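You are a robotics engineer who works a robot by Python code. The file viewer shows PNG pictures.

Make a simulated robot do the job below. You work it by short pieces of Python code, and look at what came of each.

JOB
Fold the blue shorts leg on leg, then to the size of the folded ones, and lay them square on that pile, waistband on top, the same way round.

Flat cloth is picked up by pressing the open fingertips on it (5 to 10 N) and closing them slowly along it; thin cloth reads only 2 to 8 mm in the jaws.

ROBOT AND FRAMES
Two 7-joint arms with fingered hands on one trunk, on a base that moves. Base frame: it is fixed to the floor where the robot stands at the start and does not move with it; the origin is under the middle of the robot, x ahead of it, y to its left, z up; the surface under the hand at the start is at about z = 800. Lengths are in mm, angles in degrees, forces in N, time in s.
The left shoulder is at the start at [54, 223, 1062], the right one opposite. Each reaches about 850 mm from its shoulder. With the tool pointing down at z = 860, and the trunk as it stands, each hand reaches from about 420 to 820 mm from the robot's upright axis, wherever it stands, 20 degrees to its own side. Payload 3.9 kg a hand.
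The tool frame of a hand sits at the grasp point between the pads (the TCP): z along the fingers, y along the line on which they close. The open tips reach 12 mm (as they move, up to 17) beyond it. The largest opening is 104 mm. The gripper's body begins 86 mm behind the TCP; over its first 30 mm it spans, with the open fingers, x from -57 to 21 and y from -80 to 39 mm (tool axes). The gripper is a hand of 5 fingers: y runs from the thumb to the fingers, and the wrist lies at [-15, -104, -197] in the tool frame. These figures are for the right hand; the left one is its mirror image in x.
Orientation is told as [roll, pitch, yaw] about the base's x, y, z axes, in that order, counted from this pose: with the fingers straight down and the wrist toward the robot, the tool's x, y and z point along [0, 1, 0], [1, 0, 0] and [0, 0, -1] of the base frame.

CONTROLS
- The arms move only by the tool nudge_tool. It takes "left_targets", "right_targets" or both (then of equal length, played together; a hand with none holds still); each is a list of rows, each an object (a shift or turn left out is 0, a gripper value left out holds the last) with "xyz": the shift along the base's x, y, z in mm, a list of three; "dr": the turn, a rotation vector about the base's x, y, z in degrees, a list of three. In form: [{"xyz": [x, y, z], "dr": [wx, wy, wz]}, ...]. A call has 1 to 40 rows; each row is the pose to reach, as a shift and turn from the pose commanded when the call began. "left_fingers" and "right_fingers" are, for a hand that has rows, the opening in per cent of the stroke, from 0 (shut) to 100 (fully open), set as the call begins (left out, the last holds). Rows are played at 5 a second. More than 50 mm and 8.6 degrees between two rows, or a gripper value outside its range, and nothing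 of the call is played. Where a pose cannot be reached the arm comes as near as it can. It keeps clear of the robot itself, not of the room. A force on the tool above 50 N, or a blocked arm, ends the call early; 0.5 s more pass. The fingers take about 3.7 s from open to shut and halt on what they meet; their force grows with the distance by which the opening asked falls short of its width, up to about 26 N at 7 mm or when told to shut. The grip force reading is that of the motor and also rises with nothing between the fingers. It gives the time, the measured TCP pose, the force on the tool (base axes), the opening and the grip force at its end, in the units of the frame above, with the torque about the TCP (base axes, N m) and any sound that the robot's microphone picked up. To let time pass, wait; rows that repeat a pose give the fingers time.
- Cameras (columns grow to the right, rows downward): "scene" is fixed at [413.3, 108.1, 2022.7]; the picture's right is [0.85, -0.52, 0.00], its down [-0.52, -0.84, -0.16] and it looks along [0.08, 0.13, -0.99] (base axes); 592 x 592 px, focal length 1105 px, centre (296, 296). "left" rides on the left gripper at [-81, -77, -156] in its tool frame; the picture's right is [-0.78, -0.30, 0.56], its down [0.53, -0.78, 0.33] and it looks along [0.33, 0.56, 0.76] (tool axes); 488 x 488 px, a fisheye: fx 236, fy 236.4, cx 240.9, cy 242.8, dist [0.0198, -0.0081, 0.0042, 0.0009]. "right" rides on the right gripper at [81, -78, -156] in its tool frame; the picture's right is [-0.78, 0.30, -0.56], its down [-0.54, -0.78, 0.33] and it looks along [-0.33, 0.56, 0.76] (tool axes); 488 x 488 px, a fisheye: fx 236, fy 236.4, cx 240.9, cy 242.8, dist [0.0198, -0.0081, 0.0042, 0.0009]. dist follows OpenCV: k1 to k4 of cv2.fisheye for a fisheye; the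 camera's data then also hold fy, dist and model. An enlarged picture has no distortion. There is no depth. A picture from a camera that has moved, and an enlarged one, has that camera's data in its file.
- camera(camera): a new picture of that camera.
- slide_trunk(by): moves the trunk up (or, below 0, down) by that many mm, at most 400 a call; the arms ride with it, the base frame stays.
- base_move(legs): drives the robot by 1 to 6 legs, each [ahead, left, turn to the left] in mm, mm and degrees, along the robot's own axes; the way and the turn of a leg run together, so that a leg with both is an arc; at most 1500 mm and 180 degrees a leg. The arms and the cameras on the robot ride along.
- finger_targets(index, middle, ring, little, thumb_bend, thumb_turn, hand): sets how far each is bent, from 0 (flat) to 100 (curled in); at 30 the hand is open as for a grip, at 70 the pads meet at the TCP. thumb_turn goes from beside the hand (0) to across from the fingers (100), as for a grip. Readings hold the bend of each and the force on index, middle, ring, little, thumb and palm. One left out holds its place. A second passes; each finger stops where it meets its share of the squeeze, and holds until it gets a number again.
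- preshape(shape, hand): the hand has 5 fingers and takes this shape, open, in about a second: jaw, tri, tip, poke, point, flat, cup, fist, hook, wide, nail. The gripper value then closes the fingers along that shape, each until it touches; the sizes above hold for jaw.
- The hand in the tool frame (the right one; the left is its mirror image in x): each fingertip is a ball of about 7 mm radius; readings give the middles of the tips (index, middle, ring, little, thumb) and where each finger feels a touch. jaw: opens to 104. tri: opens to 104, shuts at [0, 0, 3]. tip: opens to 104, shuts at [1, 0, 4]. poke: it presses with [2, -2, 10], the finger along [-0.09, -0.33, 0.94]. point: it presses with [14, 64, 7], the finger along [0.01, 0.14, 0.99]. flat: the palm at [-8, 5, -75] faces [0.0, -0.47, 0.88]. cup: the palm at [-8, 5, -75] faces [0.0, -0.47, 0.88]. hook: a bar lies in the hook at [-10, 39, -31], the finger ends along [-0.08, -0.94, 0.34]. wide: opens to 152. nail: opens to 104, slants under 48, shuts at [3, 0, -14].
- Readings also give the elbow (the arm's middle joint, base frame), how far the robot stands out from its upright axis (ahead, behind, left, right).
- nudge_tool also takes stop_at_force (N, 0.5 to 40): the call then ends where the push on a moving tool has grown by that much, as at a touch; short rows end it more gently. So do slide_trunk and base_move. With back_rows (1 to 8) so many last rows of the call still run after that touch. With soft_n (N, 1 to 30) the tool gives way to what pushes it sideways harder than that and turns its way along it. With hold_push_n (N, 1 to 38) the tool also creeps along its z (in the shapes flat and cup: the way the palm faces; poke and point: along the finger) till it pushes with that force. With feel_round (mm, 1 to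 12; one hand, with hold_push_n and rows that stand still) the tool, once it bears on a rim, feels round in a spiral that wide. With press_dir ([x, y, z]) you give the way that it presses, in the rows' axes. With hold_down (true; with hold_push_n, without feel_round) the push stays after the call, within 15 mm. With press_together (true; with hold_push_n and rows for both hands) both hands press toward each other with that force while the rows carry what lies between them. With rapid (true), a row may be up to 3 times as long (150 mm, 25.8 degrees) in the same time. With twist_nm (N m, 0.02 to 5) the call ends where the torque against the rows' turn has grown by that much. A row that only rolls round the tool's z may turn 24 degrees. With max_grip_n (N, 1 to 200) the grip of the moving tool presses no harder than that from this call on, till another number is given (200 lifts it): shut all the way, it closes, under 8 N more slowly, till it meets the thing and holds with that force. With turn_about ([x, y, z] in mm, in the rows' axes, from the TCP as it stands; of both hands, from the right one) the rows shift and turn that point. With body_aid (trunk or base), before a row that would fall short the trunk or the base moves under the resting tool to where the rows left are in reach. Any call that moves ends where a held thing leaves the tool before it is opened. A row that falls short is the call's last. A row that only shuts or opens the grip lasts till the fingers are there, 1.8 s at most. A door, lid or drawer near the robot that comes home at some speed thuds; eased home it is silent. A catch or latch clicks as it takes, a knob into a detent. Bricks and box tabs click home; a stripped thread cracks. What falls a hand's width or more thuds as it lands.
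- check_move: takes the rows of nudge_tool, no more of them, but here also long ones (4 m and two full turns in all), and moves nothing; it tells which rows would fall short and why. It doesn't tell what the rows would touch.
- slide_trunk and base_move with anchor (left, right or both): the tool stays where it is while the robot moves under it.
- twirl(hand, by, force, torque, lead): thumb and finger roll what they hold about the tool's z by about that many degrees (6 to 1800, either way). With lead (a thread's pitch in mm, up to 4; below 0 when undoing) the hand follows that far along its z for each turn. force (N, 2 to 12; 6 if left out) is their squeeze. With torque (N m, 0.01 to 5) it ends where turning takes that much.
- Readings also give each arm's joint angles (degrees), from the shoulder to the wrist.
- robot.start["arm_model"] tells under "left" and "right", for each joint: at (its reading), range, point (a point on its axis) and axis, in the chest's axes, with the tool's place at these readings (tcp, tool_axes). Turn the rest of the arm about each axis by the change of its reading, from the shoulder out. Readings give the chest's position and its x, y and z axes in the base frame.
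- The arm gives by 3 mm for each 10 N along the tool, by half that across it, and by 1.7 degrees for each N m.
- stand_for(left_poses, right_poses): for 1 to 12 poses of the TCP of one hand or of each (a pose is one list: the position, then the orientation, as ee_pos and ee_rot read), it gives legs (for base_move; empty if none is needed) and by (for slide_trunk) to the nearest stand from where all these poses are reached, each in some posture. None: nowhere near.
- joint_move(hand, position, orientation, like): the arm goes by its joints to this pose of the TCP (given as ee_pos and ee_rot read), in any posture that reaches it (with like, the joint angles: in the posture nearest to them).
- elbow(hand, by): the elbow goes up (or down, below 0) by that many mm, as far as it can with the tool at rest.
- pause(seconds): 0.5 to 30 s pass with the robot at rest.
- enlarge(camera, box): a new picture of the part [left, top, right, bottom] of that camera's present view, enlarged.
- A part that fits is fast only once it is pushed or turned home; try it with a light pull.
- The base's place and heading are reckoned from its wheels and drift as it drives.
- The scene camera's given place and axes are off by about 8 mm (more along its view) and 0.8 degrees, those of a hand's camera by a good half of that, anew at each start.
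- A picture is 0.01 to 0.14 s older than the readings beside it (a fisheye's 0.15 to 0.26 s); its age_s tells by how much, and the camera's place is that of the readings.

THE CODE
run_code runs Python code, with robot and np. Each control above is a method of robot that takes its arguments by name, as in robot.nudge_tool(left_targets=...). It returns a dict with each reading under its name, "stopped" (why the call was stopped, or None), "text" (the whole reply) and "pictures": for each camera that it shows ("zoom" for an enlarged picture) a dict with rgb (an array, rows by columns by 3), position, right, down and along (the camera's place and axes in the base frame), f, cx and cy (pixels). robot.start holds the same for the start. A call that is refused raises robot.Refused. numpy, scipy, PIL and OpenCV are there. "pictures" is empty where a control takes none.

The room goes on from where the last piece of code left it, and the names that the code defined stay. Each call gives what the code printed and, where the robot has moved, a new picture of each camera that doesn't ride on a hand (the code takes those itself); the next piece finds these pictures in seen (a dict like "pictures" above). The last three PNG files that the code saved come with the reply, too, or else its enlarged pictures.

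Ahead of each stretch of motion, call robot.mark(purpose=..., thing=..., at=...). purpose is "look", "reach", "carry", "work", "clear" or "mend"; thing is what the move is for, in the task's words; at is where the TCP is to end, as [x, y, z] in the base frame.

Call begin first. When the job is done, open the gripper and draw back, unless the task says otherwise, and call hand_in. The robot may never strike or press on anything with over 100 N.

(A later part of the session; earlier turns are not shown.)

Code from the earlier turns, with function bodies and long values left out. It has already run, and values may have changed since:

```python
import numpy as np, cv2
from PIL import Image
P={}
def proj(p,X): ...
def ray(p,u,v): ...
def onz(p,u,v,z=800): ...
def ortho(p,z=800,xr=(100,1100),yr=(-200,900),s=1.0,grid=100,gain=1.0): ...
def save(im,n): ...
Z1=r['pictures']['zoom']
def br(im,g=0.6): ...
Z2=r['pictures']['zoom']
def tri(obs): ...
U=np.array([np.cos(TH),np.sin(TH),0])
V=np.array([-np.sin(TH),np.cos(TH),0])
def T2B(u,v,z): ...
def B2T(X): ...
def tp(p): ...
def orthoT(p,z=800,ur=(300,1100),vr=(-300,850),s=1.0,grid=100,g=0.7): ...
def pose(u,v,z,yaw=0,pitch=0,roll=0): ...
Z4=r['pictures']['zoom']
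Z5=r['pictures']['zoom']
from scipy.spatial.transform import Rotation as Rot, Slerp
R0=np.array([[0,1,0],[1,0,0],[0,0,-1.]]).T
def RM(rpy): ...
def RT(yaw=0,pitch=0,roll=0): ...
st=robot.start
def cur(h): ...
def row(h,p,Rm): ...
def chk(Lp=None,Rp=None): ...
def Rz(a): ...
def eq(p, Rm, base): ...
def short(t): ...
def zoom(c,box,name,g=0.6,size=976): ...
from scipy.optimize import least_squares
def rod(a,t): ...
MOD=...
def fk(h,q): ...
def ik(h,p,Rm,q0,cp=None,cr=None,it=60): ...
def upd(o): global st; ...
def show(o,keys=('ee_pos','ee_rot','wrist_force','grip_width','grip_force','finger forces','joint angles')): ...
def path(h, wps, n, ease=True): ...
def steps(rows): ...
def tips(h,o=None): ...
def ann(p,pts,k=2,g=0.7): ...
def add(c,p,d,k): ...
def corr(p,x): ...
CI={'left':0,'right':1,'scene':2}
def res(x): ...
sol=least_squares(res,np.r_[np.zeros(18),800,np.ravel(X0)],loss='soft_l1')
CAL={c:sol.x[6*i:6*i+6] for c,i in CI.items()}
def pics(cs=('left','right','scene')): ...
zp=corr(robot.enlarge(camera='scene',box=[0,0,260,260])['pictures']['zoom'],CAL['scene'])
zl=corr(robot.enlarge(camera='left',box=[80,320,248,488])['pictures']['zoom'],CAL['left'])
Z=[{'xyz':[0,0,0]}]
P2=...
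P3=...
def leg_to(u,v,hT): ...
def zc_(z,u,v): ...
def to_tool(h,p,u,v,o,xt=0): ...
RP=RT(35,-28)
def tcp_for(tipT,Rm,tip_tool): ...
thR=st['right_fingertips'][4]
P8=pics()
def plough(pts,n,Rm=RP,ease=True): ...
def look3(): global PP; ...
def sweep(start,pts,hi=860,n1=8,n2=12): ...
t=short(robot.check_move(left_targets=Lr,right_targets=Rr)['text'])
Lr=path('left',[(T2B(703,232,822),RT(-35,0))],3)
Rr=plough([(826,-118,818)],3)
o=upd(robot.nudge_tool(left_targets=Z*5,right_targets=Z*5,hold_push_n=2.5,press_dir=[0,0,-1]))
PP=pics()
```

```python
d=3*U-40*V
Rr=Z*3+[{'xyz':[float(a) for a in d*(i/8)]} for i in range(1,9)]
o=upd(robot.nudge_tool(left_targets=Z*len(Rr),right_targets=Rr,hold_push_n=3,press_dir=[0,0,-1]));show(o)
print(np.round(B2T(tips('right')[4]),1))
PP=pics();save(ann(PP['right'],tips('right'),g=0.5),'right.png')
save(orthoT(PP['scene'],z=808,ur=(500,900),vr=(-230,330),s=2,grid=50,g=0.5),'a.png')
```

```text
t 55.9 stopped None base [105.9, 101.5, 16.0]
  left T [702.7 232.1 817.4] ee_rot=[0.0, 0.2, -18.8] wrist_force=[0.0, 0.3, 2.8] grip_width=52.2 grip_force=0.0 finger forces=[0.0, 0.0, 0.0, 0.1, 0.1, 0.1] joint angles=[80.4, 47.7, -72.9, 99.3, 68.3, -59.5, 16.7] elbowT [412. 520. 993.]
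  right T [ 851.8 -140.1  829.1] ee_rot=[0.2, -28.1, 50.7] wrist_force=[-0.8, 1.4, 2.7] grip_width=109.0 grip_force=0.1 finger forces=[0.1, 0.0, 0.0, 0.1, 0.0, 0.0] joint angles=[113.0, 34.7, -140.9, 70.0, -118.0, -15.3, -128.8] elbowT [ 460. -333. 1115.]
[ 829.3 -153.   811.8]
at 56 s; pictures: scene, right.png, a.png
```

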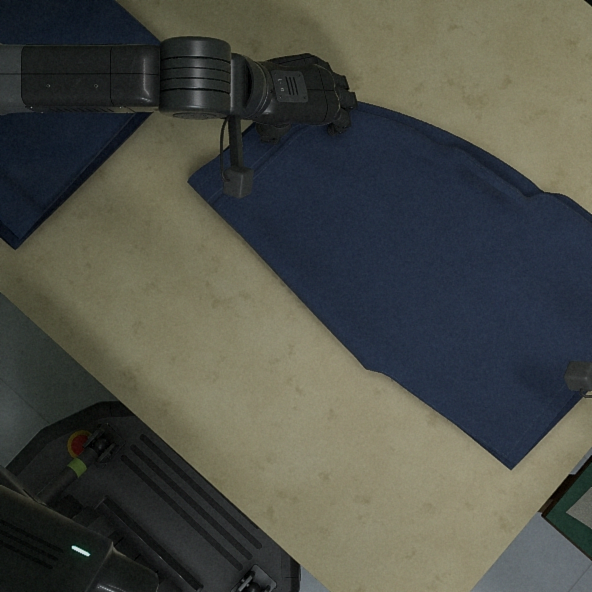

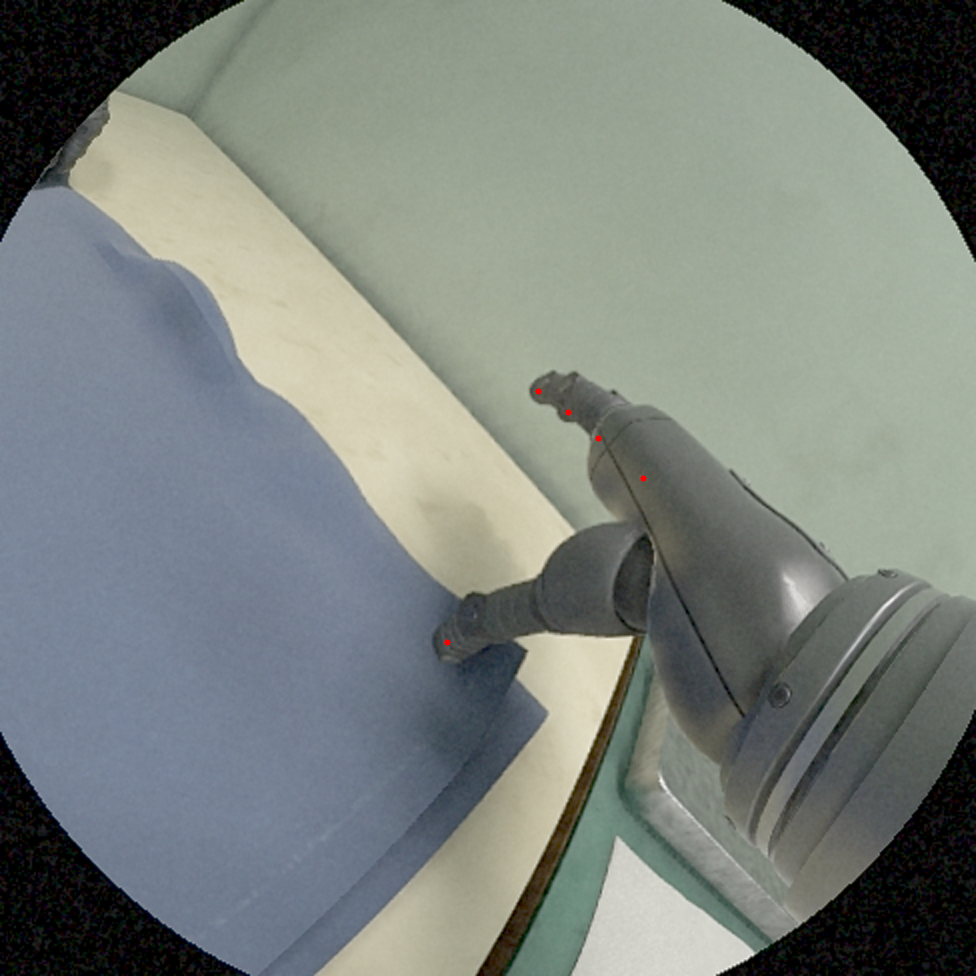

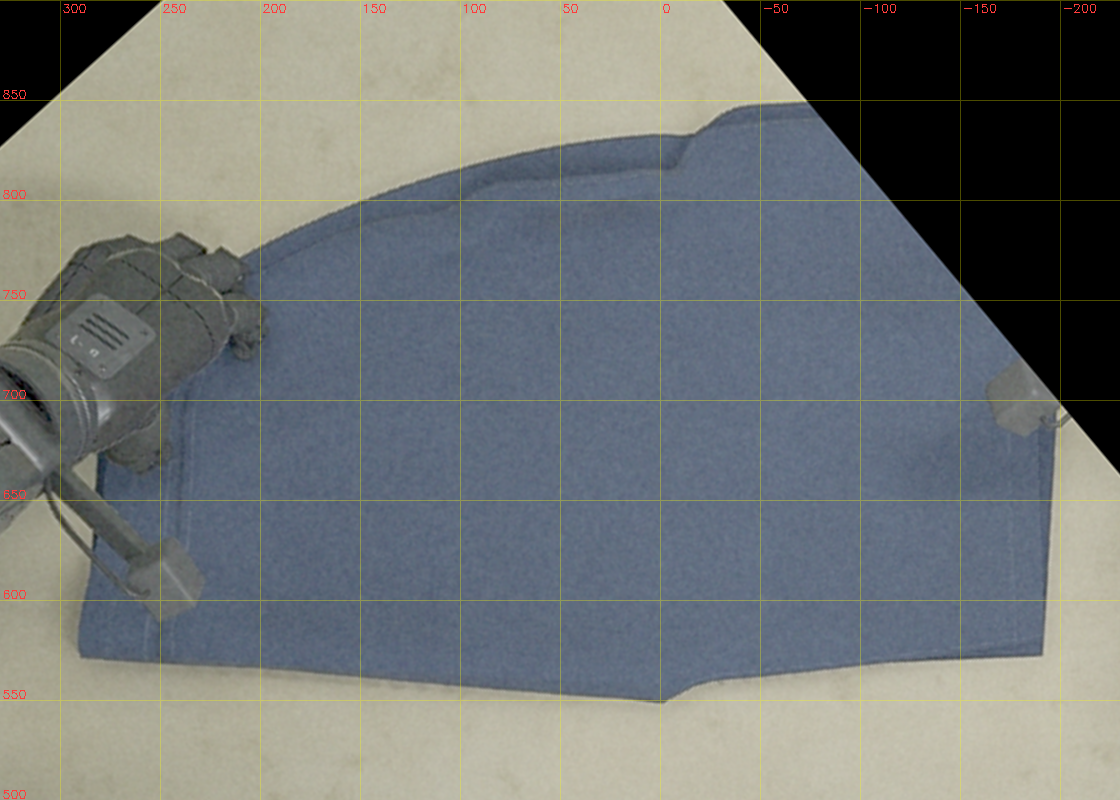

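```python
# redo the calibration with the table height known from the touch (about 800.5)
def res2(x): return np.r_[res(x),(x[18]-800.5)/0.7]
sol2=least_squares(res2,sol.x,loss='soft_l1')
CAL2={c:sol2.x[6*i:6*i+6] for c,i in CI.items()}
print({c:np.round(v,2) for c,v in CAL2.items()},sol2.x[18])
def uncorr(p,x):
    q=dict(p);M2=np.array([p['right'],p['down'],p['along']]).T
    M=M2@Rot.from_rotvec(x[3:6],degrees=True).as_matrix().T
    q['position']=p['position']-M@x[:3];q['right'],q['down'],q['along']=M.T;return q
def re(p,c): return corr(uncorr(p,CAL[c]),CAL2[c])
Z1c=corr(Z1,CAL2['left']);zlc=re(zl,'left');zpc=re(zp,'scene');P8l=re(P8['left'],'left');P3l=re(P3['left'],'left');P2l=re(P2['left'],'left')
k=592/976/2*2
def s_(p,u,v): 
    k=max(p['rgb'].shape[:2])/976;return (p,u*k,v*k)
for nm,ob in [('far right top',[s_(zpc,672,243),s_(Z1c,482,58),s_(P8l,528,544)]),
 ('far right low',[s_(zpc,679,316),s_(Z1c,517,64),s_(P8l,563,540)]),
 ('near right top',[s_(Z1c,762,490),s_(zlc,850,648),s_(corr(Z2,CAL2['scene']),78,898),s_(P2l,364,715)]),
 ('near right low',[s_(Z1c,789,506),s_(zlc,890,665),s_(corr(Z2,CAL2['scene']),58,938),s_(P2l,388,726),s_(P3l,495,834)]),
 ('near left top',[s_(Z1c,484,701),s_(zlc,582,675),s_(P3l,305,854)]),
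 ('far left top',[s_(Z1c,247,298),s_(P8l,353,848)]),
 ('hem left top',[s_(Z1c,303,617),s_(P3l,214,775)]),('hem left low',[s_(Z1c,326,631),s_(P3l,226,794)])]:
    X,e=tri(ob);print(nm,np.round(B2T(X),1),np.abs(e).max())
CALold=CAL;CAL=CAL2
save(orthoT(Z1c,z=822,ur=(330,730),vr=(330,760),s=2.4,grid=50),'a.png')
save(orthoT(P8l,z=822,ur=(330,730),vr=(330,760),s=2.4,grid=50),'b.png')
```

```text
{'left': array([ 2.55,  5.27, 13.47, -0.05, -0.07,  0.31]), 'right': array([-0.28, -1.75, -1.31, -0.16, -0.06, -0.18]), 'scene': array([ 0.03,  0.89, -5.19, -0.56, -0.03,  0.21])} 800.9710499720715
far right top [665.5 387.1 821.3] 1.1
far right low [652.9 374.8 804.1] 1.0
near right top [398.3 379.3 820.5] 1.8
near right low [386.  380.6 803.1] 2.2
near left top [401.  569.9 825. ] 1.5
far left top [671.5 668.8 817.2] 0.5
hem left top [490.2 709.3 804.7] 3.0
hem left low [471.1 672.5 819.6] 0.6
at 56 s; pictures: a.png, b.png
```

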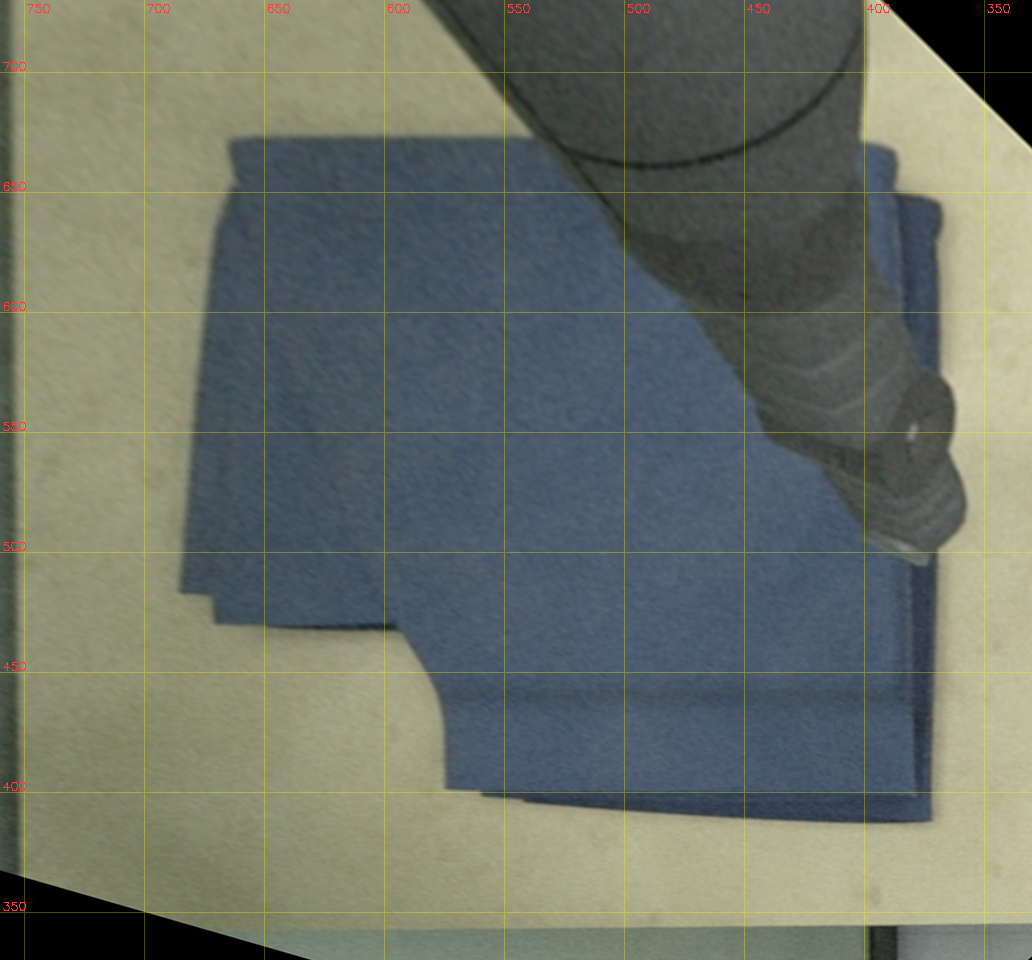

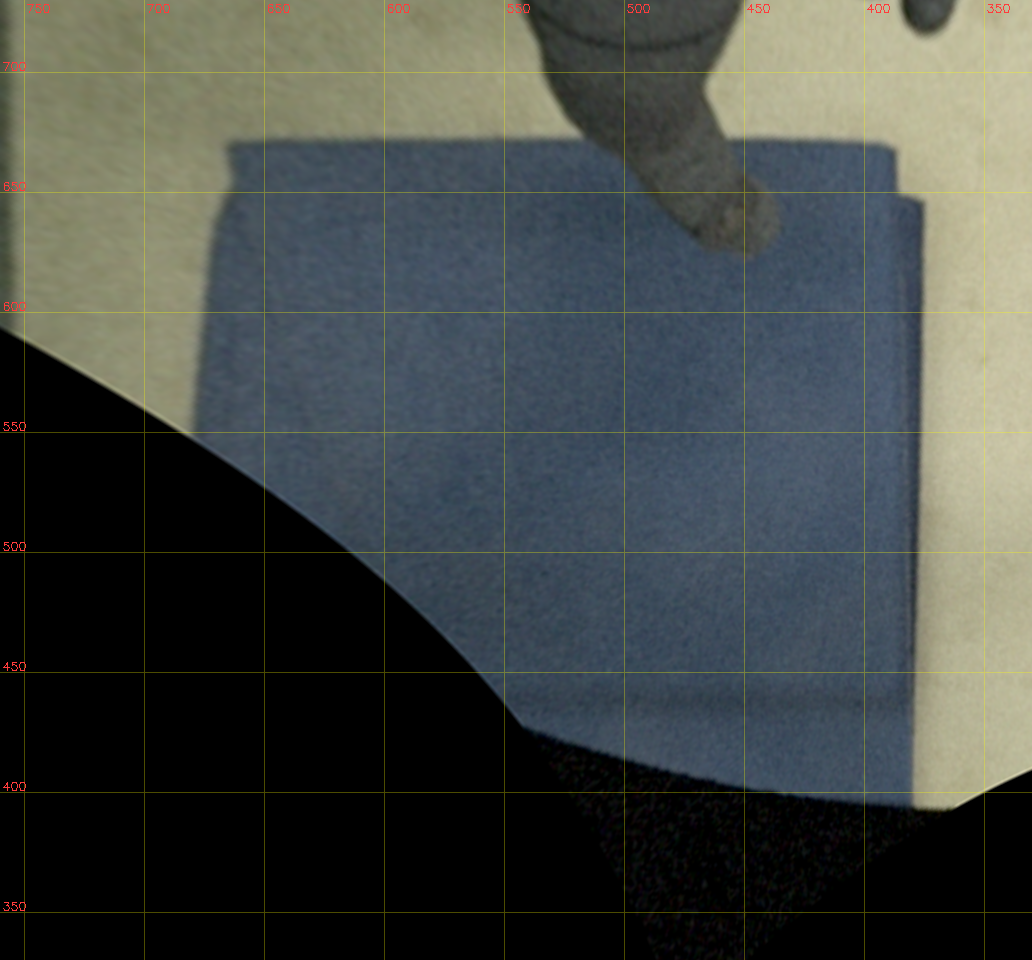

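```python
def Rax(a,deg): return Rot.from_rotvec(np.array(a,float)*deg,degrees=True).as_matrix()
def HR(h,yaw,pitch=0,out=8):
    # pair frame: yaw = way the fingers' side faces; out = wrist leaned outward; pitch>0 = tips toward the thumb side
    s=1 if h=='right' else -1
    return Rz(yaw+16)@Rax([0,1,0],pitch)@Rax([1,0,0],s*out)@R0
print(np.round(HR('right',-16)@np.array([-15,-104,-197]),0),np.round(HR('left',-16)@np.array([15,-104,-197]),0))
SP=190
def pair(cu,cv,z,yaw,pitch=0,out=9,sp=None):
    sp=sp or SP
    l=Rz(yaw+16)@np.array([0,1,0]);c=T2B(cu,cv,z)
    return (c+l*sp/2,HR('left',yaw,pitch,out)),(c-l*sp/2,HR('right',yaw,pitch,out))
def seqchk(seq,pre=()):
    Lp=[p[0] for p in pre];Rp=[p[1] for p in pre]
    for base,args in seq:
        l,r=pair(*args);Lp.append(eq(*l,base));Rp.append(eq(*r,base))
    return short(chk(Lp,Rp))
pre=[((T2B(700,260,900),RT(-40)),(T2B(720,-150,920),RT(0)))]
for A in [(215,275,-34),(215,300,-40),(230,250,-30),(200,280,-30)]:
    print(A,seqchk([(A,(688,4,900,-94)),(A,(688,4,818,-94)),(A,(688,4,950,-94)),(A,(660,20,1090,-94))],pre))
```

```text
[-104.  -42.  193.] [-104.   42.  193.]
(215, 275, -34) every row is in reach
(215, 300, -40) every row is in reach
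(230, 250, -30) every row is in reach
(200, 280, -30) every row is in reach
at 56 s; pictures: scene
```

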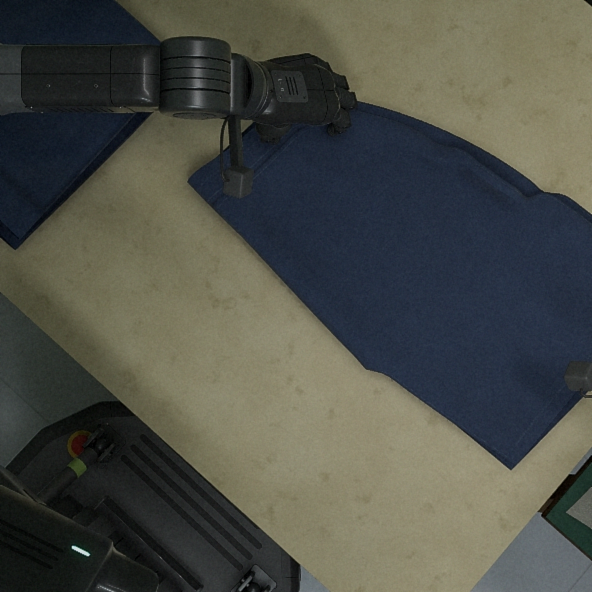

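```python
A=(205,275,-32)
first=[(A,(688,4,900,-94)),(A,(688,4,818,-94)),(A,(660,20,1090,-94))]
def myik(seq):
    q={h:np.array(st[h+'_joint angles']) if h=='left' else MOD[h]['at'].copy() for h in ('left','right')}
    for base,args in seq:
        s=''
        for h,(p,Rm) in zip(('left','right'),pair(*args)):
            b=T2B(base[0],base[1],0);Q=Rz(-(base[2]+16))
            q[h],e,pts=ik(h,Q@(p-b),Q@Rm,q[h],it=100)
            s+=f" {h} e={e:.0f} q={np.round(q[h]).astype(int)} elbT={np.round(B2T(Q.T@pts[3]+b)).astype(int)} wr={np.round(pts[5]).astype(int)}"
        print(s)
for B in [(205,275,20),(205,275,35),(160,200,20),(160,200,30),(130,150,25)]:
    seq=first+[(B,(420,520,1095,0,10)),(B,(520,520,960,0,20)),(B,(637,520,845,0,35)),(B,(720,520,860,0,20))]
    print(B,seqchk(seq,pre));myik(seq[1:] if B==(205,275,20) else seq[3:])
```

```text
(205, 275, 20) right hand would fall short: row 5, 6 (row 5: the arm would meet the robot's body; short by 38.0 mm and 8.0 degrees; another posture of the arm reaches the last pose; with body_aid the robot looks for a place from which the rows are in reach)
 left e=0 q=[ 85  21 -70  55  98 -67 -33] elbT=[681 358 993] wr=[ 628  184 1010] right e=0 q=[  99    7  -99  102 -114  112  -23] elbT=[ 398 -137 1059] wr=[ 380   52 1010]
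 left e=0 q=[111  18 -65  51 104 -89 -20] elbT=[ 676  345 1136] wr=[ 596  183 1282] right e=0 q=[141   8 -96  94 -77 113 -37] elbT=[ 326  -93 1281] wr=[ 348   51 1283]
 left e=0 q=[ 120   71  -58  123  115 -101   45] elbT=[ 180  826 1115] wr=[ 269  313 1303] right e=0 q=[144   5 -74 113 -66 101 -45] elbT=[ 550  151 1298] wr=[ 172   48 1302]
 left e=0 q=[103  61 -72 117  97 -90  42] elbT=[ 250  823 1080] wr=[ 398  266 1177] right e=0 q=[123  17 -89 119 -85  89 -53] elbT=[ 633  113 1192] wr=[ 301    1 1177]
 left e=0 q=[ 94  36 -82  81  91 -89  29] elbT=[ 378  764 1042] wr=[ 561  206 1063] right e=0 q=[105  24 -97  98 -88  77 -81] elbT=[ 660   77 1090] wr=[ 465  -58 1063]
 left e=0 q=[ 95  32 -80  73  85 -78  25] elbT=[ 399  747 1044] wr=[ 586  197 1077] right e=0 q=[ 108   24 -100   93  -99   76  -84] elbT=[ 658   79 1108] wr=[ 489  -67 1077]
(205, 275, 35) right hand would fall short: row 5, 6 (row 5: the arm would meet the robot's body; short by 35.0 mm and 6.0 degrees; another posture of the arm reaches the last pose; with body_aid the robot looks for a place from which the rows are in reach)
 left e=0 q=[112  51 -56 115 109 -99  41] elbT=[ 157  809 1123] wr=[ 341  232 1303] right e=0 q=[138  12 -69 119 -63 112 -30] elbT=[ 608  223 1273] wr=[ 179    2 1303]
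 left e=0 q=[ 99  38 -70 104  93 -91  36] elbT=[ 237  796 1072] wr=[ 453  154 1177] right e=0 q=[115  31 -80 130 -85 102 -42] elbT=[ 694  159 1145] wr=[ 291  -77 1177]
 left e=0 q=[ 94  11 -80  60  88 -91  19] elbT=[ 364  710 1038] wr=[ 595   54 1063] right e=0 q=[ 96  46 -86 113 -95  86 -73] elbT=[ 703   79 1051] wr=[ 434 -177 1063]
 left e=0 q=[ 95   5 -77  48  84 -79  12] elbT=[ 387  682 1045] wr=[ 617   39 1077] right e=0 q=[ 100   47  -88  108 -107   87  -79] elbT=[ 703   77 1066] wr=[ 455 -191 1077]
(160, 200, 20) every row is in reach
 left e=0 q=[ 110   70  -54  109  107 -104   30] elbT=[ 148  753 1098] wr=[ 337  368 1303] right e=0 q=[132  -4 -72  97 -82 108 -54] elbT=[ 526  138 1247] wr=[ 240  103 1303]
 left e=0 q=[ 96  58 -66 100  93 -93  26] elbT=[ 220  745 1062] wr=[ 466  321 1177] right e=0 q=[113   7 -84 100 -93  95 -63] elbT=[ 593   97 1145] wr=[ 369   56 1177]
 left e=0 q=[ 92  30 -76  56  86 -93  10] elbT=[ 360  665 1034] wr=[ 629  261 1063] right e=0 q=[ 98  11 -88  74 -93  84 -91] elbT=[ 608   81 1056] wr=[ 533   -3 1063]
 left e=0 q=[ 94  23 -73  44  83 -80   3] elbT=[ 387  637 1042] wr=[ 653  252 1077] right e=0 q=[ 101   10  -91   68 -103   79  -96] elbT=[ 606   87 1076] wr=[ 557  -12 1077]
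(160, 200, 30) left hand would fall short: row 8 (row 8: the arm is stretched; short by 8.0 mm and 1.0 degrees; the last pose is in reach with the trunk moved by -50.0 mm; with body_aid the robot looks for a place from which the rows are in reach)
 left e=0 q=[ 110   56  -58  103  104 -100   27] elbT=[ 130  742 1111] wr=[ 395  304 1303] right e=0 q=[132   4 -73 103 -79 112 -46] elbT=[ 557  164 1247] wr=[ 255   60 1303]
 left e=0 q=[ 99  43 -69  90  92 -92  22] elbT=[ 212  727 1069] wr=[ 514  235 1177] right e=0 q=[112  19 -83 108 -93  99 -57] elbT=[ 628  113 1139] wr=[ 373   -9 1177]
 left e=0 q=[ 96   9 -79  34  87 -92   0] elbT=[ 363  611 1048] wr=[ 665  148 1063] right e=0 q=[ 97  26 -87  87 -94  85 -84] elbT=[ 645   77 1053] wr=[ 524  -96 1063]
 left e=5 q=[ 99  -4 -74   7  87 -77 -15] elbT=[ 400  544 1069] wr=[ 680  136 1076] right e=0 q=[ 101   25  -90   81 -105   82  -89] elbT=[ 644   79 1072] wr=[ 547 -108 1077]
(130, 150, 25) left hand would fall short: row 7, 8 (row 7: the arm is stretched; short by 8.0 mm and 1.0 degrees; the last pose is in reach with the trunk moved by -100.0 mm; with body_aid the robot looks for a place from which the rows are in reach)
 left e=0 q=[ 110   61  -59   94  101 -102   18] elbT=[ 123  698 1105] wr=[ 416  370 1303] right e=0 q=[130  -4 -76  88 -87 109 -59] elbT=[ 504  127 1236] wr=[ 297  115 1303]
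 left e=0 q=[ 99  47 -69  81  91 -93  13] elbT=[ 205  680 1069] wr=[ 540  312 1177] right e=0 q=[112   6 -85  90 -96  95 -68] elbT=[ 570   90 1139] wr=[ 421   57 1177]
 left e=13 q=[ 98   7 -77  11  85 -90 -15] elbT=[ 385  508 1066] wr=[ 686  229 1066] right e=0 q=[ 97   8 -87  61 -93  84 -96] elbT=[ 581   87 1055] wr=[ 578  -17 1063]
 left e=26 q=[ 98   9 -79  19  90 -74 -12] elbT=[ 386  507 1069] wr=[ 686  226 1072] right e=0 q=[ 101    6  -91   53 -102   78 -102] elbT=[ 577   97 1073] wr=[ 602  -28 1077]
at 56 s; pictures: scene
```

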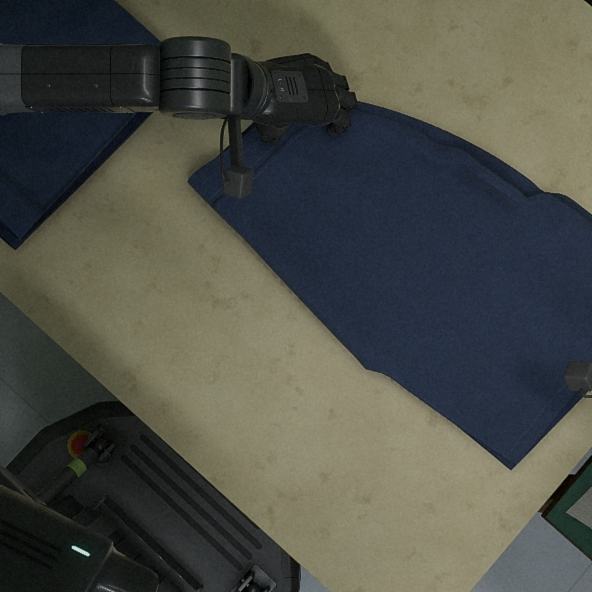

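```python
L0=corr(P['left'],CAL['left'])
print('table left edge',B2T(onz(Z1c,292/2,970/2,801)),B2T(onz(Z1c,160/2,260/2,801)),'skirting foot',B2T(onz(corr(Z5,CAL['left']),250/2,700/2,0)),B2T(onz(corr(Z5,CAL['left']),410/2,970/2,0)))
for A in [(205,275,-32),(220,240,-28),(220,220,-25),(235,250,-33)]:
    print('A',A,seqchk([(A,(688,4,900,-94)),(A,(688,4,812,-94)),(A,(688,4,960,-94)),(A,(660,40,1095,-90))],pre))
A=(220,240,-28)
first=[(A,(688,4,900,-94)),(A,(688,4,818,-94)),(A,(660,40,1095,-90))]
for B in [(220,140,30),(220,140,22),(200,130,28),(230,120,33),(200,160,30)]:
    seq=first+[(B,(410,520,1095,0,18)),(B,(520,520,960,0,24)),(B,(640,520,845,0,32)),(B,(720,520,855,0,15))]
    print(B,seqchk(seq,pre));myik(seq[3:])
```

```text
table left edge [363.81346603 781.91413663 801.        ] [779.32219421 784.34152896 801.        ] skirting foot [-96.33841068 780.01713959   0.        ] [-278.41027816  786.0791157     0.        ]
A (205, 275, -32) every row is in reach
A (220, 240, -28) every row is in reach
A (220, 220, -25) every row is in reach
A (235, 250, -33) every row is in reach
(220, 140, 30) every row is in reach
 left e=0 q=[ 112   64  -59   98  108 -111   17] elbT=[ 146  685 1107] wr=[ 390  376 1310] right e=0 q=[132  -9 -72  89 -76 109 -44] elbT=[ 574  165 1244] wr=[ 250  132 1310]
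 left e=0 q=[ 98  52 -68  90  95 -97  14] elbT=[ 221  681 1068] wr=[ 505  309 1178] right e=0 q=[114   6 -84  99 -89  96 -52] elbT=[ 659  122 1148] wr=[ 365   66 1178]
 left e=0 q=[ 93  26 -76  53  87 -91   2] elbT=[ 354  620 1037] wr=[ 636  234 1064] right e=0 q=[ 99  15 -90  86 -96  84 -74] elbT=[ 690   78 1064] wr=[ 495   -9 1064]
 left e=0 q=[ 93  22 -72  47  85 -76  -4] elbT=[ 373  605 1035] wr=[ 649  226 1068] right e=0 q=[ 103   15  -96   83 -108   82  -76] elbT=[ 690   77 1086] wr=[ 508  -17 1068]
(220, 140, 22) every row is in reach
 left e=0 q=[ 114   75  -59  102  111 -113   19] elbT=[ 156  691 1098] wr=[ 334  427 1310] right e=0 q=[133 -15 -71  84 -77 107 -50] elbT=[ 549  144 1244] wr=[ 229  166 1310]
 left e=0 q=[ 99  65 -70  97  98 -96  16] elbT=[ 222  693 1070] wr=[ 457  377 1178] right e=0 q=[114  -3 -84  92 -89  94 -58] elbT=[ 631  106 1151] wr=[ 352  116 1178]
 left e=0 q=[ 92  41 -77  66  89 -90   7] elbT=[ 352  650 1037] wr=[ 597  320 1064] right e=0 q=[100   3 -91  76 -95  82 -80] elbT=[ 659   76 1068] wr=[ 491   60 1064]
 left e=0 q=[ 91  38 -74  61  87 -75   3] elbT=[ 369  639 1033] wr=[ 611  315 1068] right e=0 q=[ 104    3  -96   73 -106   79  -81] elbT=[ 657   77 1089] wr=[ 506   54 1068]
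(200, 130, 28) every row is in reach
 left e=0 q=[ 112   64  -59   95  106 -111   16] elbT=[ 146  677 1107] wr=[ 399  389 1310] right e=0 q=[131 -10 -73  86 -78 108 -49] elbT=[ 554  149 1239] wr=[ 267  140 1310]
 left e=0 q=[ 99  52 -68  86  94 -97  12] elbT=[ 221  671 1068] wr=[ 517  326 1178] right e=0 q=[113   3 -84  93 -91  95 -57] elbT=[ 633  108 1144] wr=[ 384   78 1178]
 left e=0 q=[ 94  25 -76  46  86 -91  -2] elbT=[ 357  600 1040] wr=[ 649  256 1064] right e=0 q=[ 99  10 -90  77 -96  83 -80] elbT=[ 660   76 1063] wr=[ 517    7 1064]
 left e=0 q=[ 94  20 -72  38  86 -76  -8] elbT=[ 378  581 1040] wr=[ 663  248 1068] right e=0 q=[ 103   10  -95   74 -108   81  -82] elbT=[ 659   77 1083] wr=[ 531    0 1068]
(230, 120, 33) every row is in reach
 left e=0 q=[ 112   61  -60   93  107 -111   12] elbT=[ 143  661 1110] wr=[ 412  377 1310] right e=0 q=[132 -10 -73  87 -77 110 -43] elbT=[ 578  169 1242] wr=[ 259  141 1310]
 left e=0 q=[ 99  49 -69  86  95 -97  10] elbT=[ 220  658 1070] wr=[ 523  305 1178] right e=0 q=[114   5 -84  98 -89  97 -50] elbT=[ 668  127 1148] wr=[ 370   69 1178]
 left e=0 q=[ 94  22 -77  46  87 -91  -4] elbT=[ 359  592 1041] wr=[ 650  223 1064] right e=0 q=[ 99  15 -90  86 -96  84 -71] elbT=[ 704   80 1065] wr=[ 496  -13 1064]
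 left e=0 q=[ 94  17 -72  39  87 -76 -10] elbT=[ 380  574 1040] wr=[ 662  214 1068] right e=0 q=[ 104   16  -96   83 -108   83  -73] elbT=[ 704   79 1087] wr=[ 509  -22 1068]
(200, 160, 30) every row is in reach
 left e=0 q=[ 112   60  -59   98  108 -110   21] elbT=[ 146  704 1112] wr=[ 398  349 1310] right e=0 q=[131  -4 -72  94 -75 109 -44] elbT=[ 573  165 1243] wr=[ 257  105 1310]
 left e=0 q=[ 99  48 -69  89  94 -97  17] elbT=[ 222  696 1070] wr=[ 513  282 1178] right e=0 q=[113  10 -84 102 -90  97 -54] elbT=[ 652  118 1143] wr=[ 372   38 1178]
 left e=0 q=[ 94  22 -77  50  87 -90   2] elbT=[ 353  625 1039] wr=[ 643  207 1064] right e=0 q=[ 99  19 -90  87 -96  84 -76] elbT=[ 677   77 1061] wr=[ 502  -37 1064]
 left e=0 q=[ 93  17 -73  42  85 -75  -3] elbT=[ 372  607 1038] wr=[ 656  199 1068] right e=0 q=[ 103   19  -94   84 -109   82  -79] elbT=[ 676   77 1081] wr=[ 516  -44 1068]
at 56 s; pictures: scene
```

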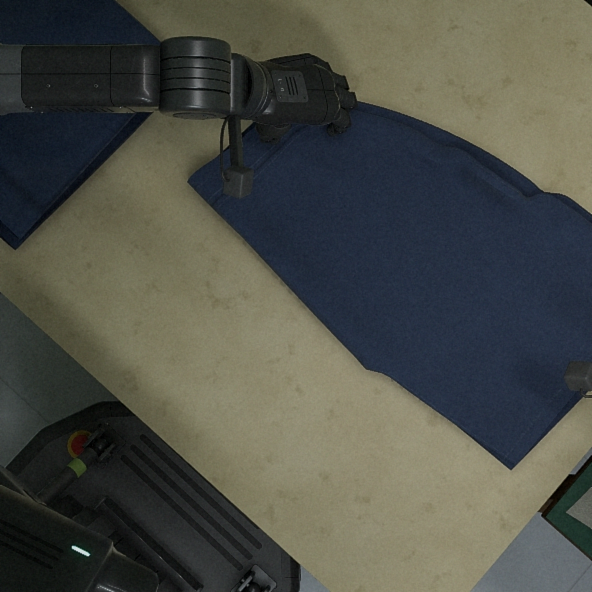

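```python
A=(220,220,-25)
lp,rp=pair(688,4,885,-94)
le,re_=eq(*lp,A),eq(*rp,A)
print(np.round(B2T(le[0])),np.round(B2T(re_[0])))
pl,Rl=cur('left');pr,Rr_=cur('right')
Lr=path('left',[(pl+[0,0,30],Rl,0.15),(le[0],le[1],1)],18)
Rr=path('right',[(pr+[-3,0,32],RT(31,-24),0.13),(T2B(715,-130,905),RT(-12,-6),0.55),(re_[0],re_[1],1)],18)
t=short(robot.check_move(left_targets=Lr,right_targets=Rr)['text']);print(steps(Lr),steps(Rr),t)
if 'every' in t and steps(Rr)[1]<8.6:
    robot.mark(purpose='reach',thing='blue shorts at the cross fold line',at=[float(a) for a in rp[0]-[0,0,68]])
    o=upd(robot.nudge_tool(left_targets=Lr,right_targets=Rr,left_fingers=80,right_fingers=80));show(o)
    PP=pics();save(ann(PP['right'],tips('right'),g=0.5),'right.png');save(ann(PP['left'],tips('left'),g=0.6),'left.png')
    save(orthoT(PP['scene'],z=808,ur=(500,900),vr=(-230,330),s=2,grid=50,g=0.5),'a.png')
```

```text
[734. 104. 885.] [557.  36. 885.]
(np.float64(13.6), np.float64(2.9)) (np.float64(32.0), np.float64(8.7)) every row is in reach
at 56 s; pictures: scene
```

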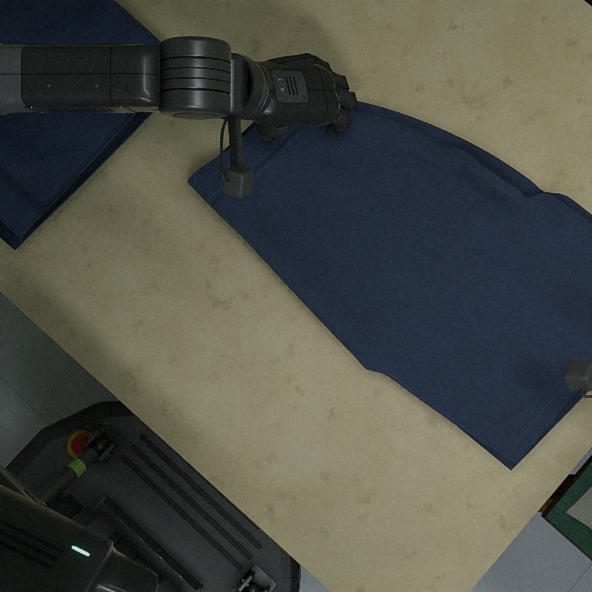

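```python
Lr=path('left',[(pl+[0,0,30],Rl,0.12),(le[0],le[1],1)],20)
Rr=path('right',[(pr+[-3,0,32],RT(31,-24),0.12),(T2B(715,-130,905),RT(-12,-6),0.55),(re_[0],re_[1],1)],20)
t=short(robot.check_move(left_targets=Lr,right_targets=Rr)['text']);print(steps(Lr),steps(Rr),t)
if 'every' in t and steps(Rr)[1]<8.6:
    robot.mark(purpose='reach',thing='blue shorts at the cross fold line',at=[float(a) for a in rp[0]-[0,0,68]])
    o=upd(robot.nudge_tool(left_targets=Lr,right_targets=Rr,left_fingers=80,right_fingers=80));show(o)
    PP=pics();save(ann(PP['right'],tips('right'),g=0.5),'right.png');save(ann(PP['left'],tips('left'),g=0.6),'left.png')
    save(orthoT(PP['scene'],z=808,ur=(500,900),vr=(-230,330),s=2,grid=50,g=0.5),'a.png')
    print(o['left_fingertips'],o['right_fingertips'])
```

```text
(np.float64(12.0), np.float64(2.5)) (np.float64(28.8), np.float64(7.9)) every row is in reach
t 61.0 stopped None base [105.9, 101.5, 16.0]
  left T [733.8 105.2 883.6] ee_rot=[-9.0, -0.2, -53.0] wrist_force=[0.2, 0.5, -0.3] grip_width=84.7 grip_force=0.1 finger forces=[0.0, 0.1, 0.1, 0.0, 0.0, 0.0] joint angles=[89.0, 21.7, -67.4, 65.1, 98.2, -73.8, -27.0] elbowT [ 496.  394. 1016.]
  right T [557.3  34.7 883.4] ee_rot=[8.7, 0.0, -53.0] wrist_force=[0.3, -0.3, 0.0] grip_width=83.8 grip_force=0.0 finger forces=[0.1, 0.1, 0.0, 0.0, 0.0, 0.0] joint angles=[124.5, 4.4, -110.6, 109.7, -86.1, 100.0, -9.7] elbowT [ 487. -163. 1197.]
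[[-6.3, 47.6, 4.7], [11.5, 49.2, 3.5], [28.2, 49.0, -0.7], [43.5, 48.6, -15.0], [-0.1, -49.6, 2.2]] [[6.1, 49.0, 3.8], [-11.4, 48.9, 3.7], [-26.1, 48.6, -0.2], [-41.2, 49.3, -15.7], [0.1, -49.2, 2.9]]
at 61 s; pictures: scene, right.png, left.png, a.png
```

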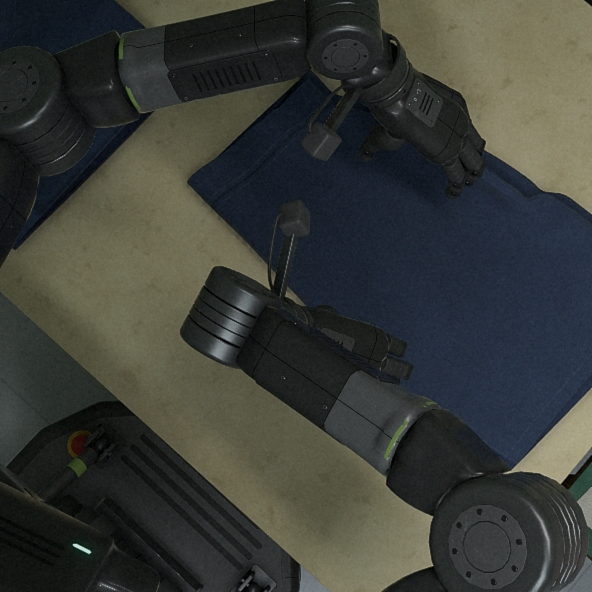

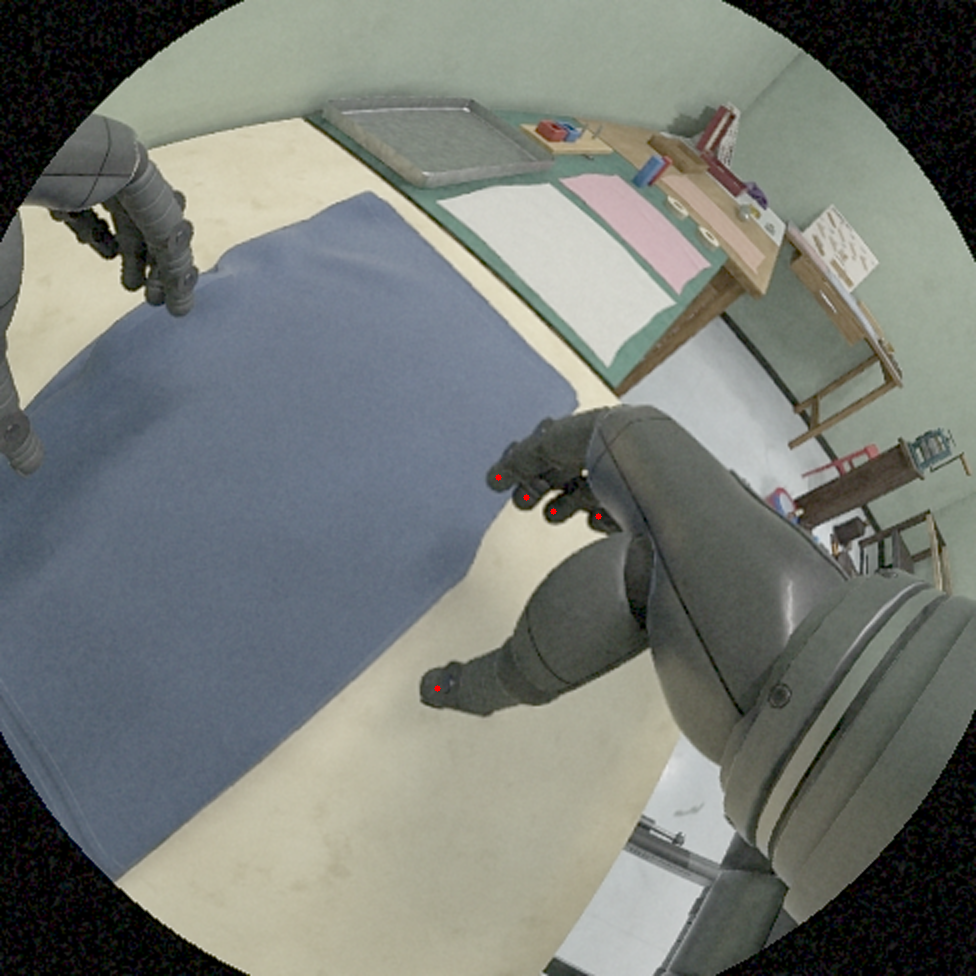

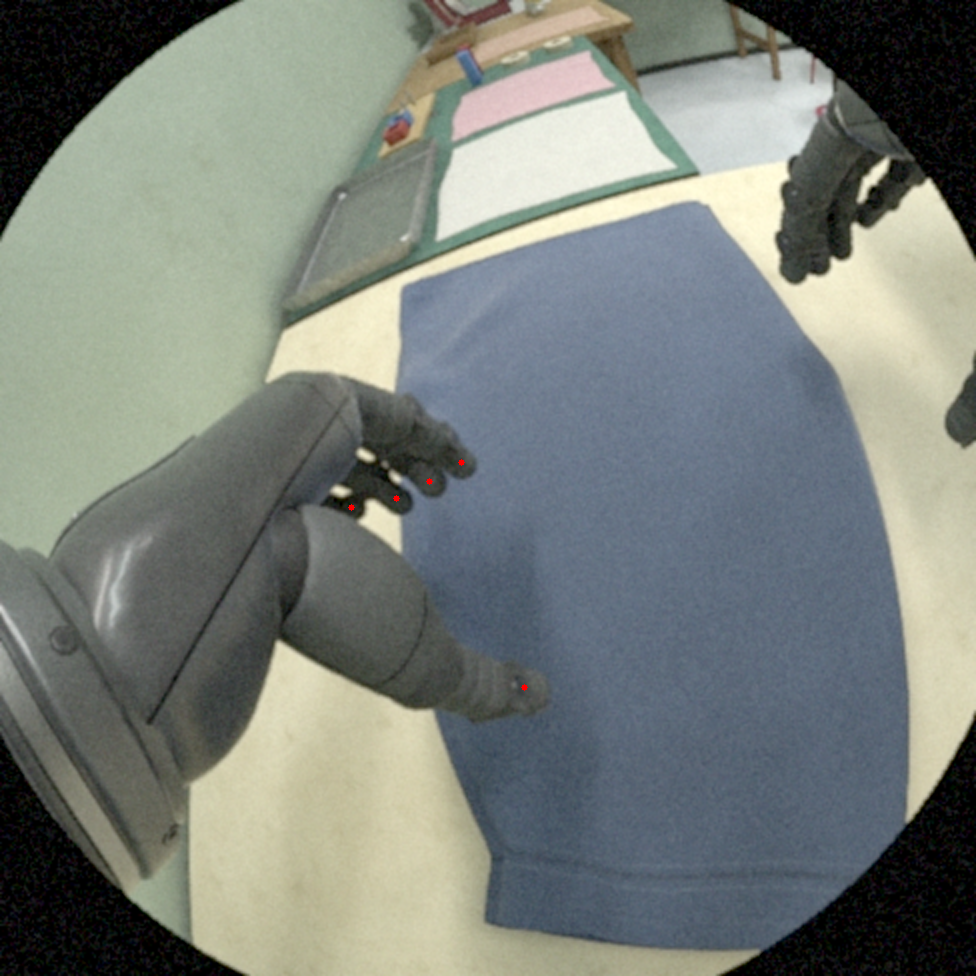

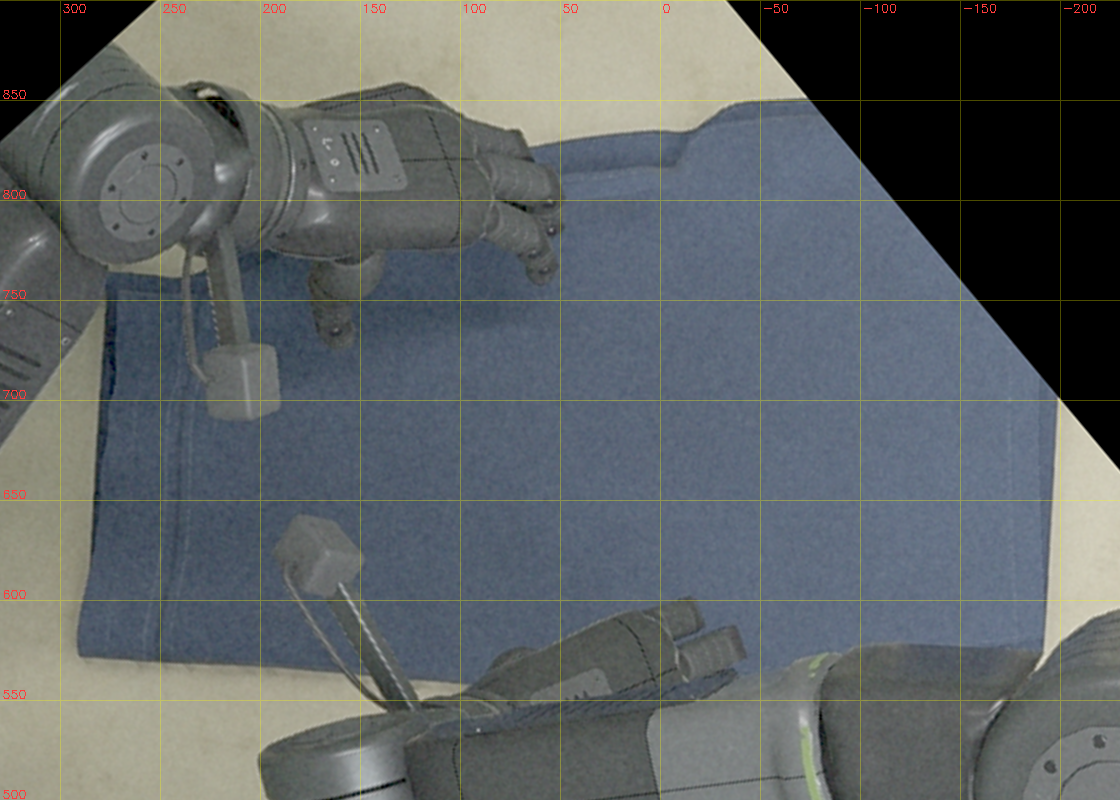

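```python
zt=corr(zoom('right',[250,380,440,488],'z1.png',g=0.55),CAL['right'])
im=np.array(Image.open('z1.png')).copy();kk=im.shape[1]/zt['rgb'].shape[1]
for z,c in [(800,(255,0,0)),(900,(0,255,0)),(700,(0,0,255))]:
    for x in (-200,-100,0,100):
        for y in (0,):
            q=proj(zt,T2B(130+x,68+y,z))*kk
            if np.all(np.abs(q)<3000): cv2.circle(im,(int(q[0]),int(q[1])),4,c,-1);cv2.putText(im,f'{x},{z}',(int(q[0])+5,int(q[1])),0,0.5,c,1)
save(im,'z1.png');print(B2T(zt['position']))
save(orthoT(PP['right'],z=806,ur=(500,900),vr=(-250,330),s=2,grid=50,g=0.5),'a.png')
```

```text
[ 584.26429802  127.7784621  1051.34360931]
at 61 s; pictures: z1.png, a.png
```

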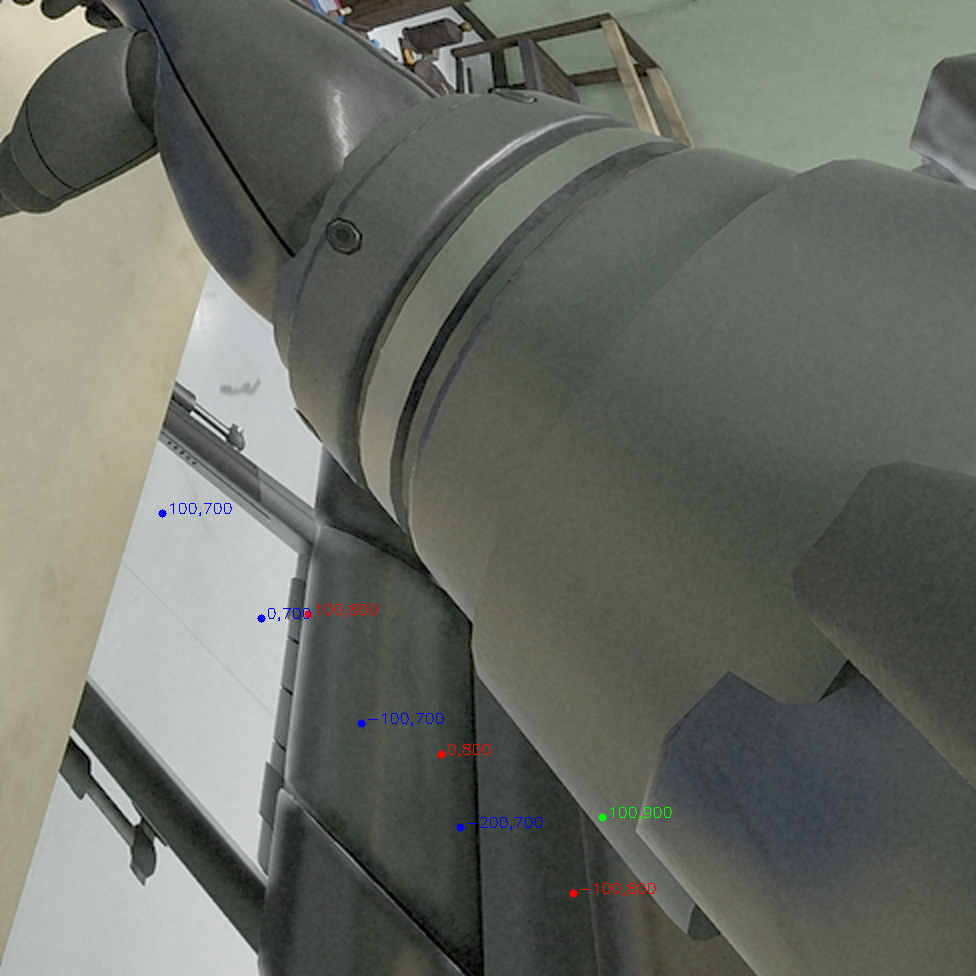

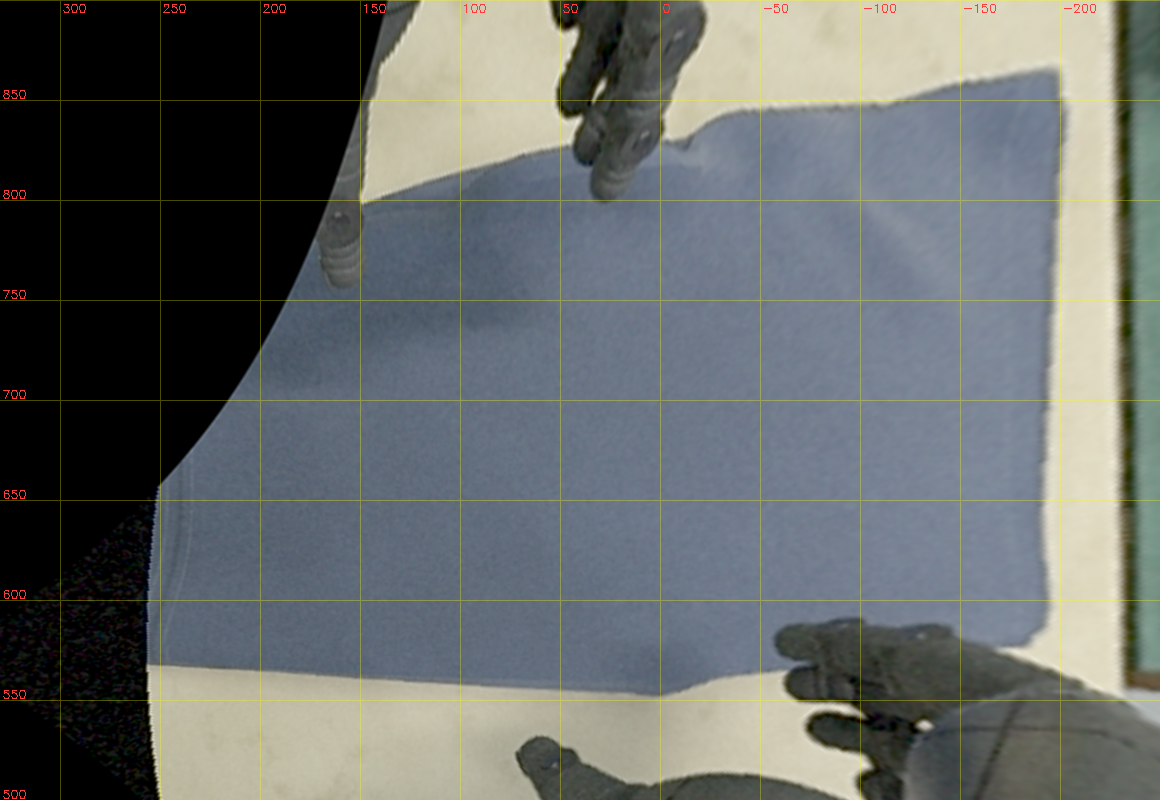

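```python
def ony(p,u,v,y):
    d=B2T(ray(p,u/kk,v/kk));c=B2T(p['position'])-[130,68,0];return np.round(c+d*(y-c[1])/d[1])
for w in (100,120,140):
    print(w,'right link top',ony(zt,315,535,-w),'left link top',ony(zt,265,915,w),'right link low',ony(zt,170,420,-w),'box edge',ony(zt,440,580,-w),ony(zt,325,525,-w))
print('strut foot',[np.round(onz(corr(Z4,CAL['right']),735/2,375/2,z)) for z in (250,310)])
```

```text
100 right link top [-166. -100.  609.] left link top [-11. 100. 717.] right link low [ -51. -100.  527.] box edge [-115. -100.  736.] [-125. -100.  646.]
120 right link top [-243. -120.  554.] left link top [-243.  120.  551.] right link low [-115. -120.  461.] box edge [-186. -120.  697.] [-198. -120.  595.]
140 right link top [-321. -140.  499.] left link top [-475.  140.  385.] right link low [-178. -140.  395.] box edge [-257. -140.  658.] [-270. -140.  544.]
strut foot [array([ 102., -172.,  250.]), array([ 118., -159.,  310.])]
at 61 s; pictures: none, as the robot has not moved
```

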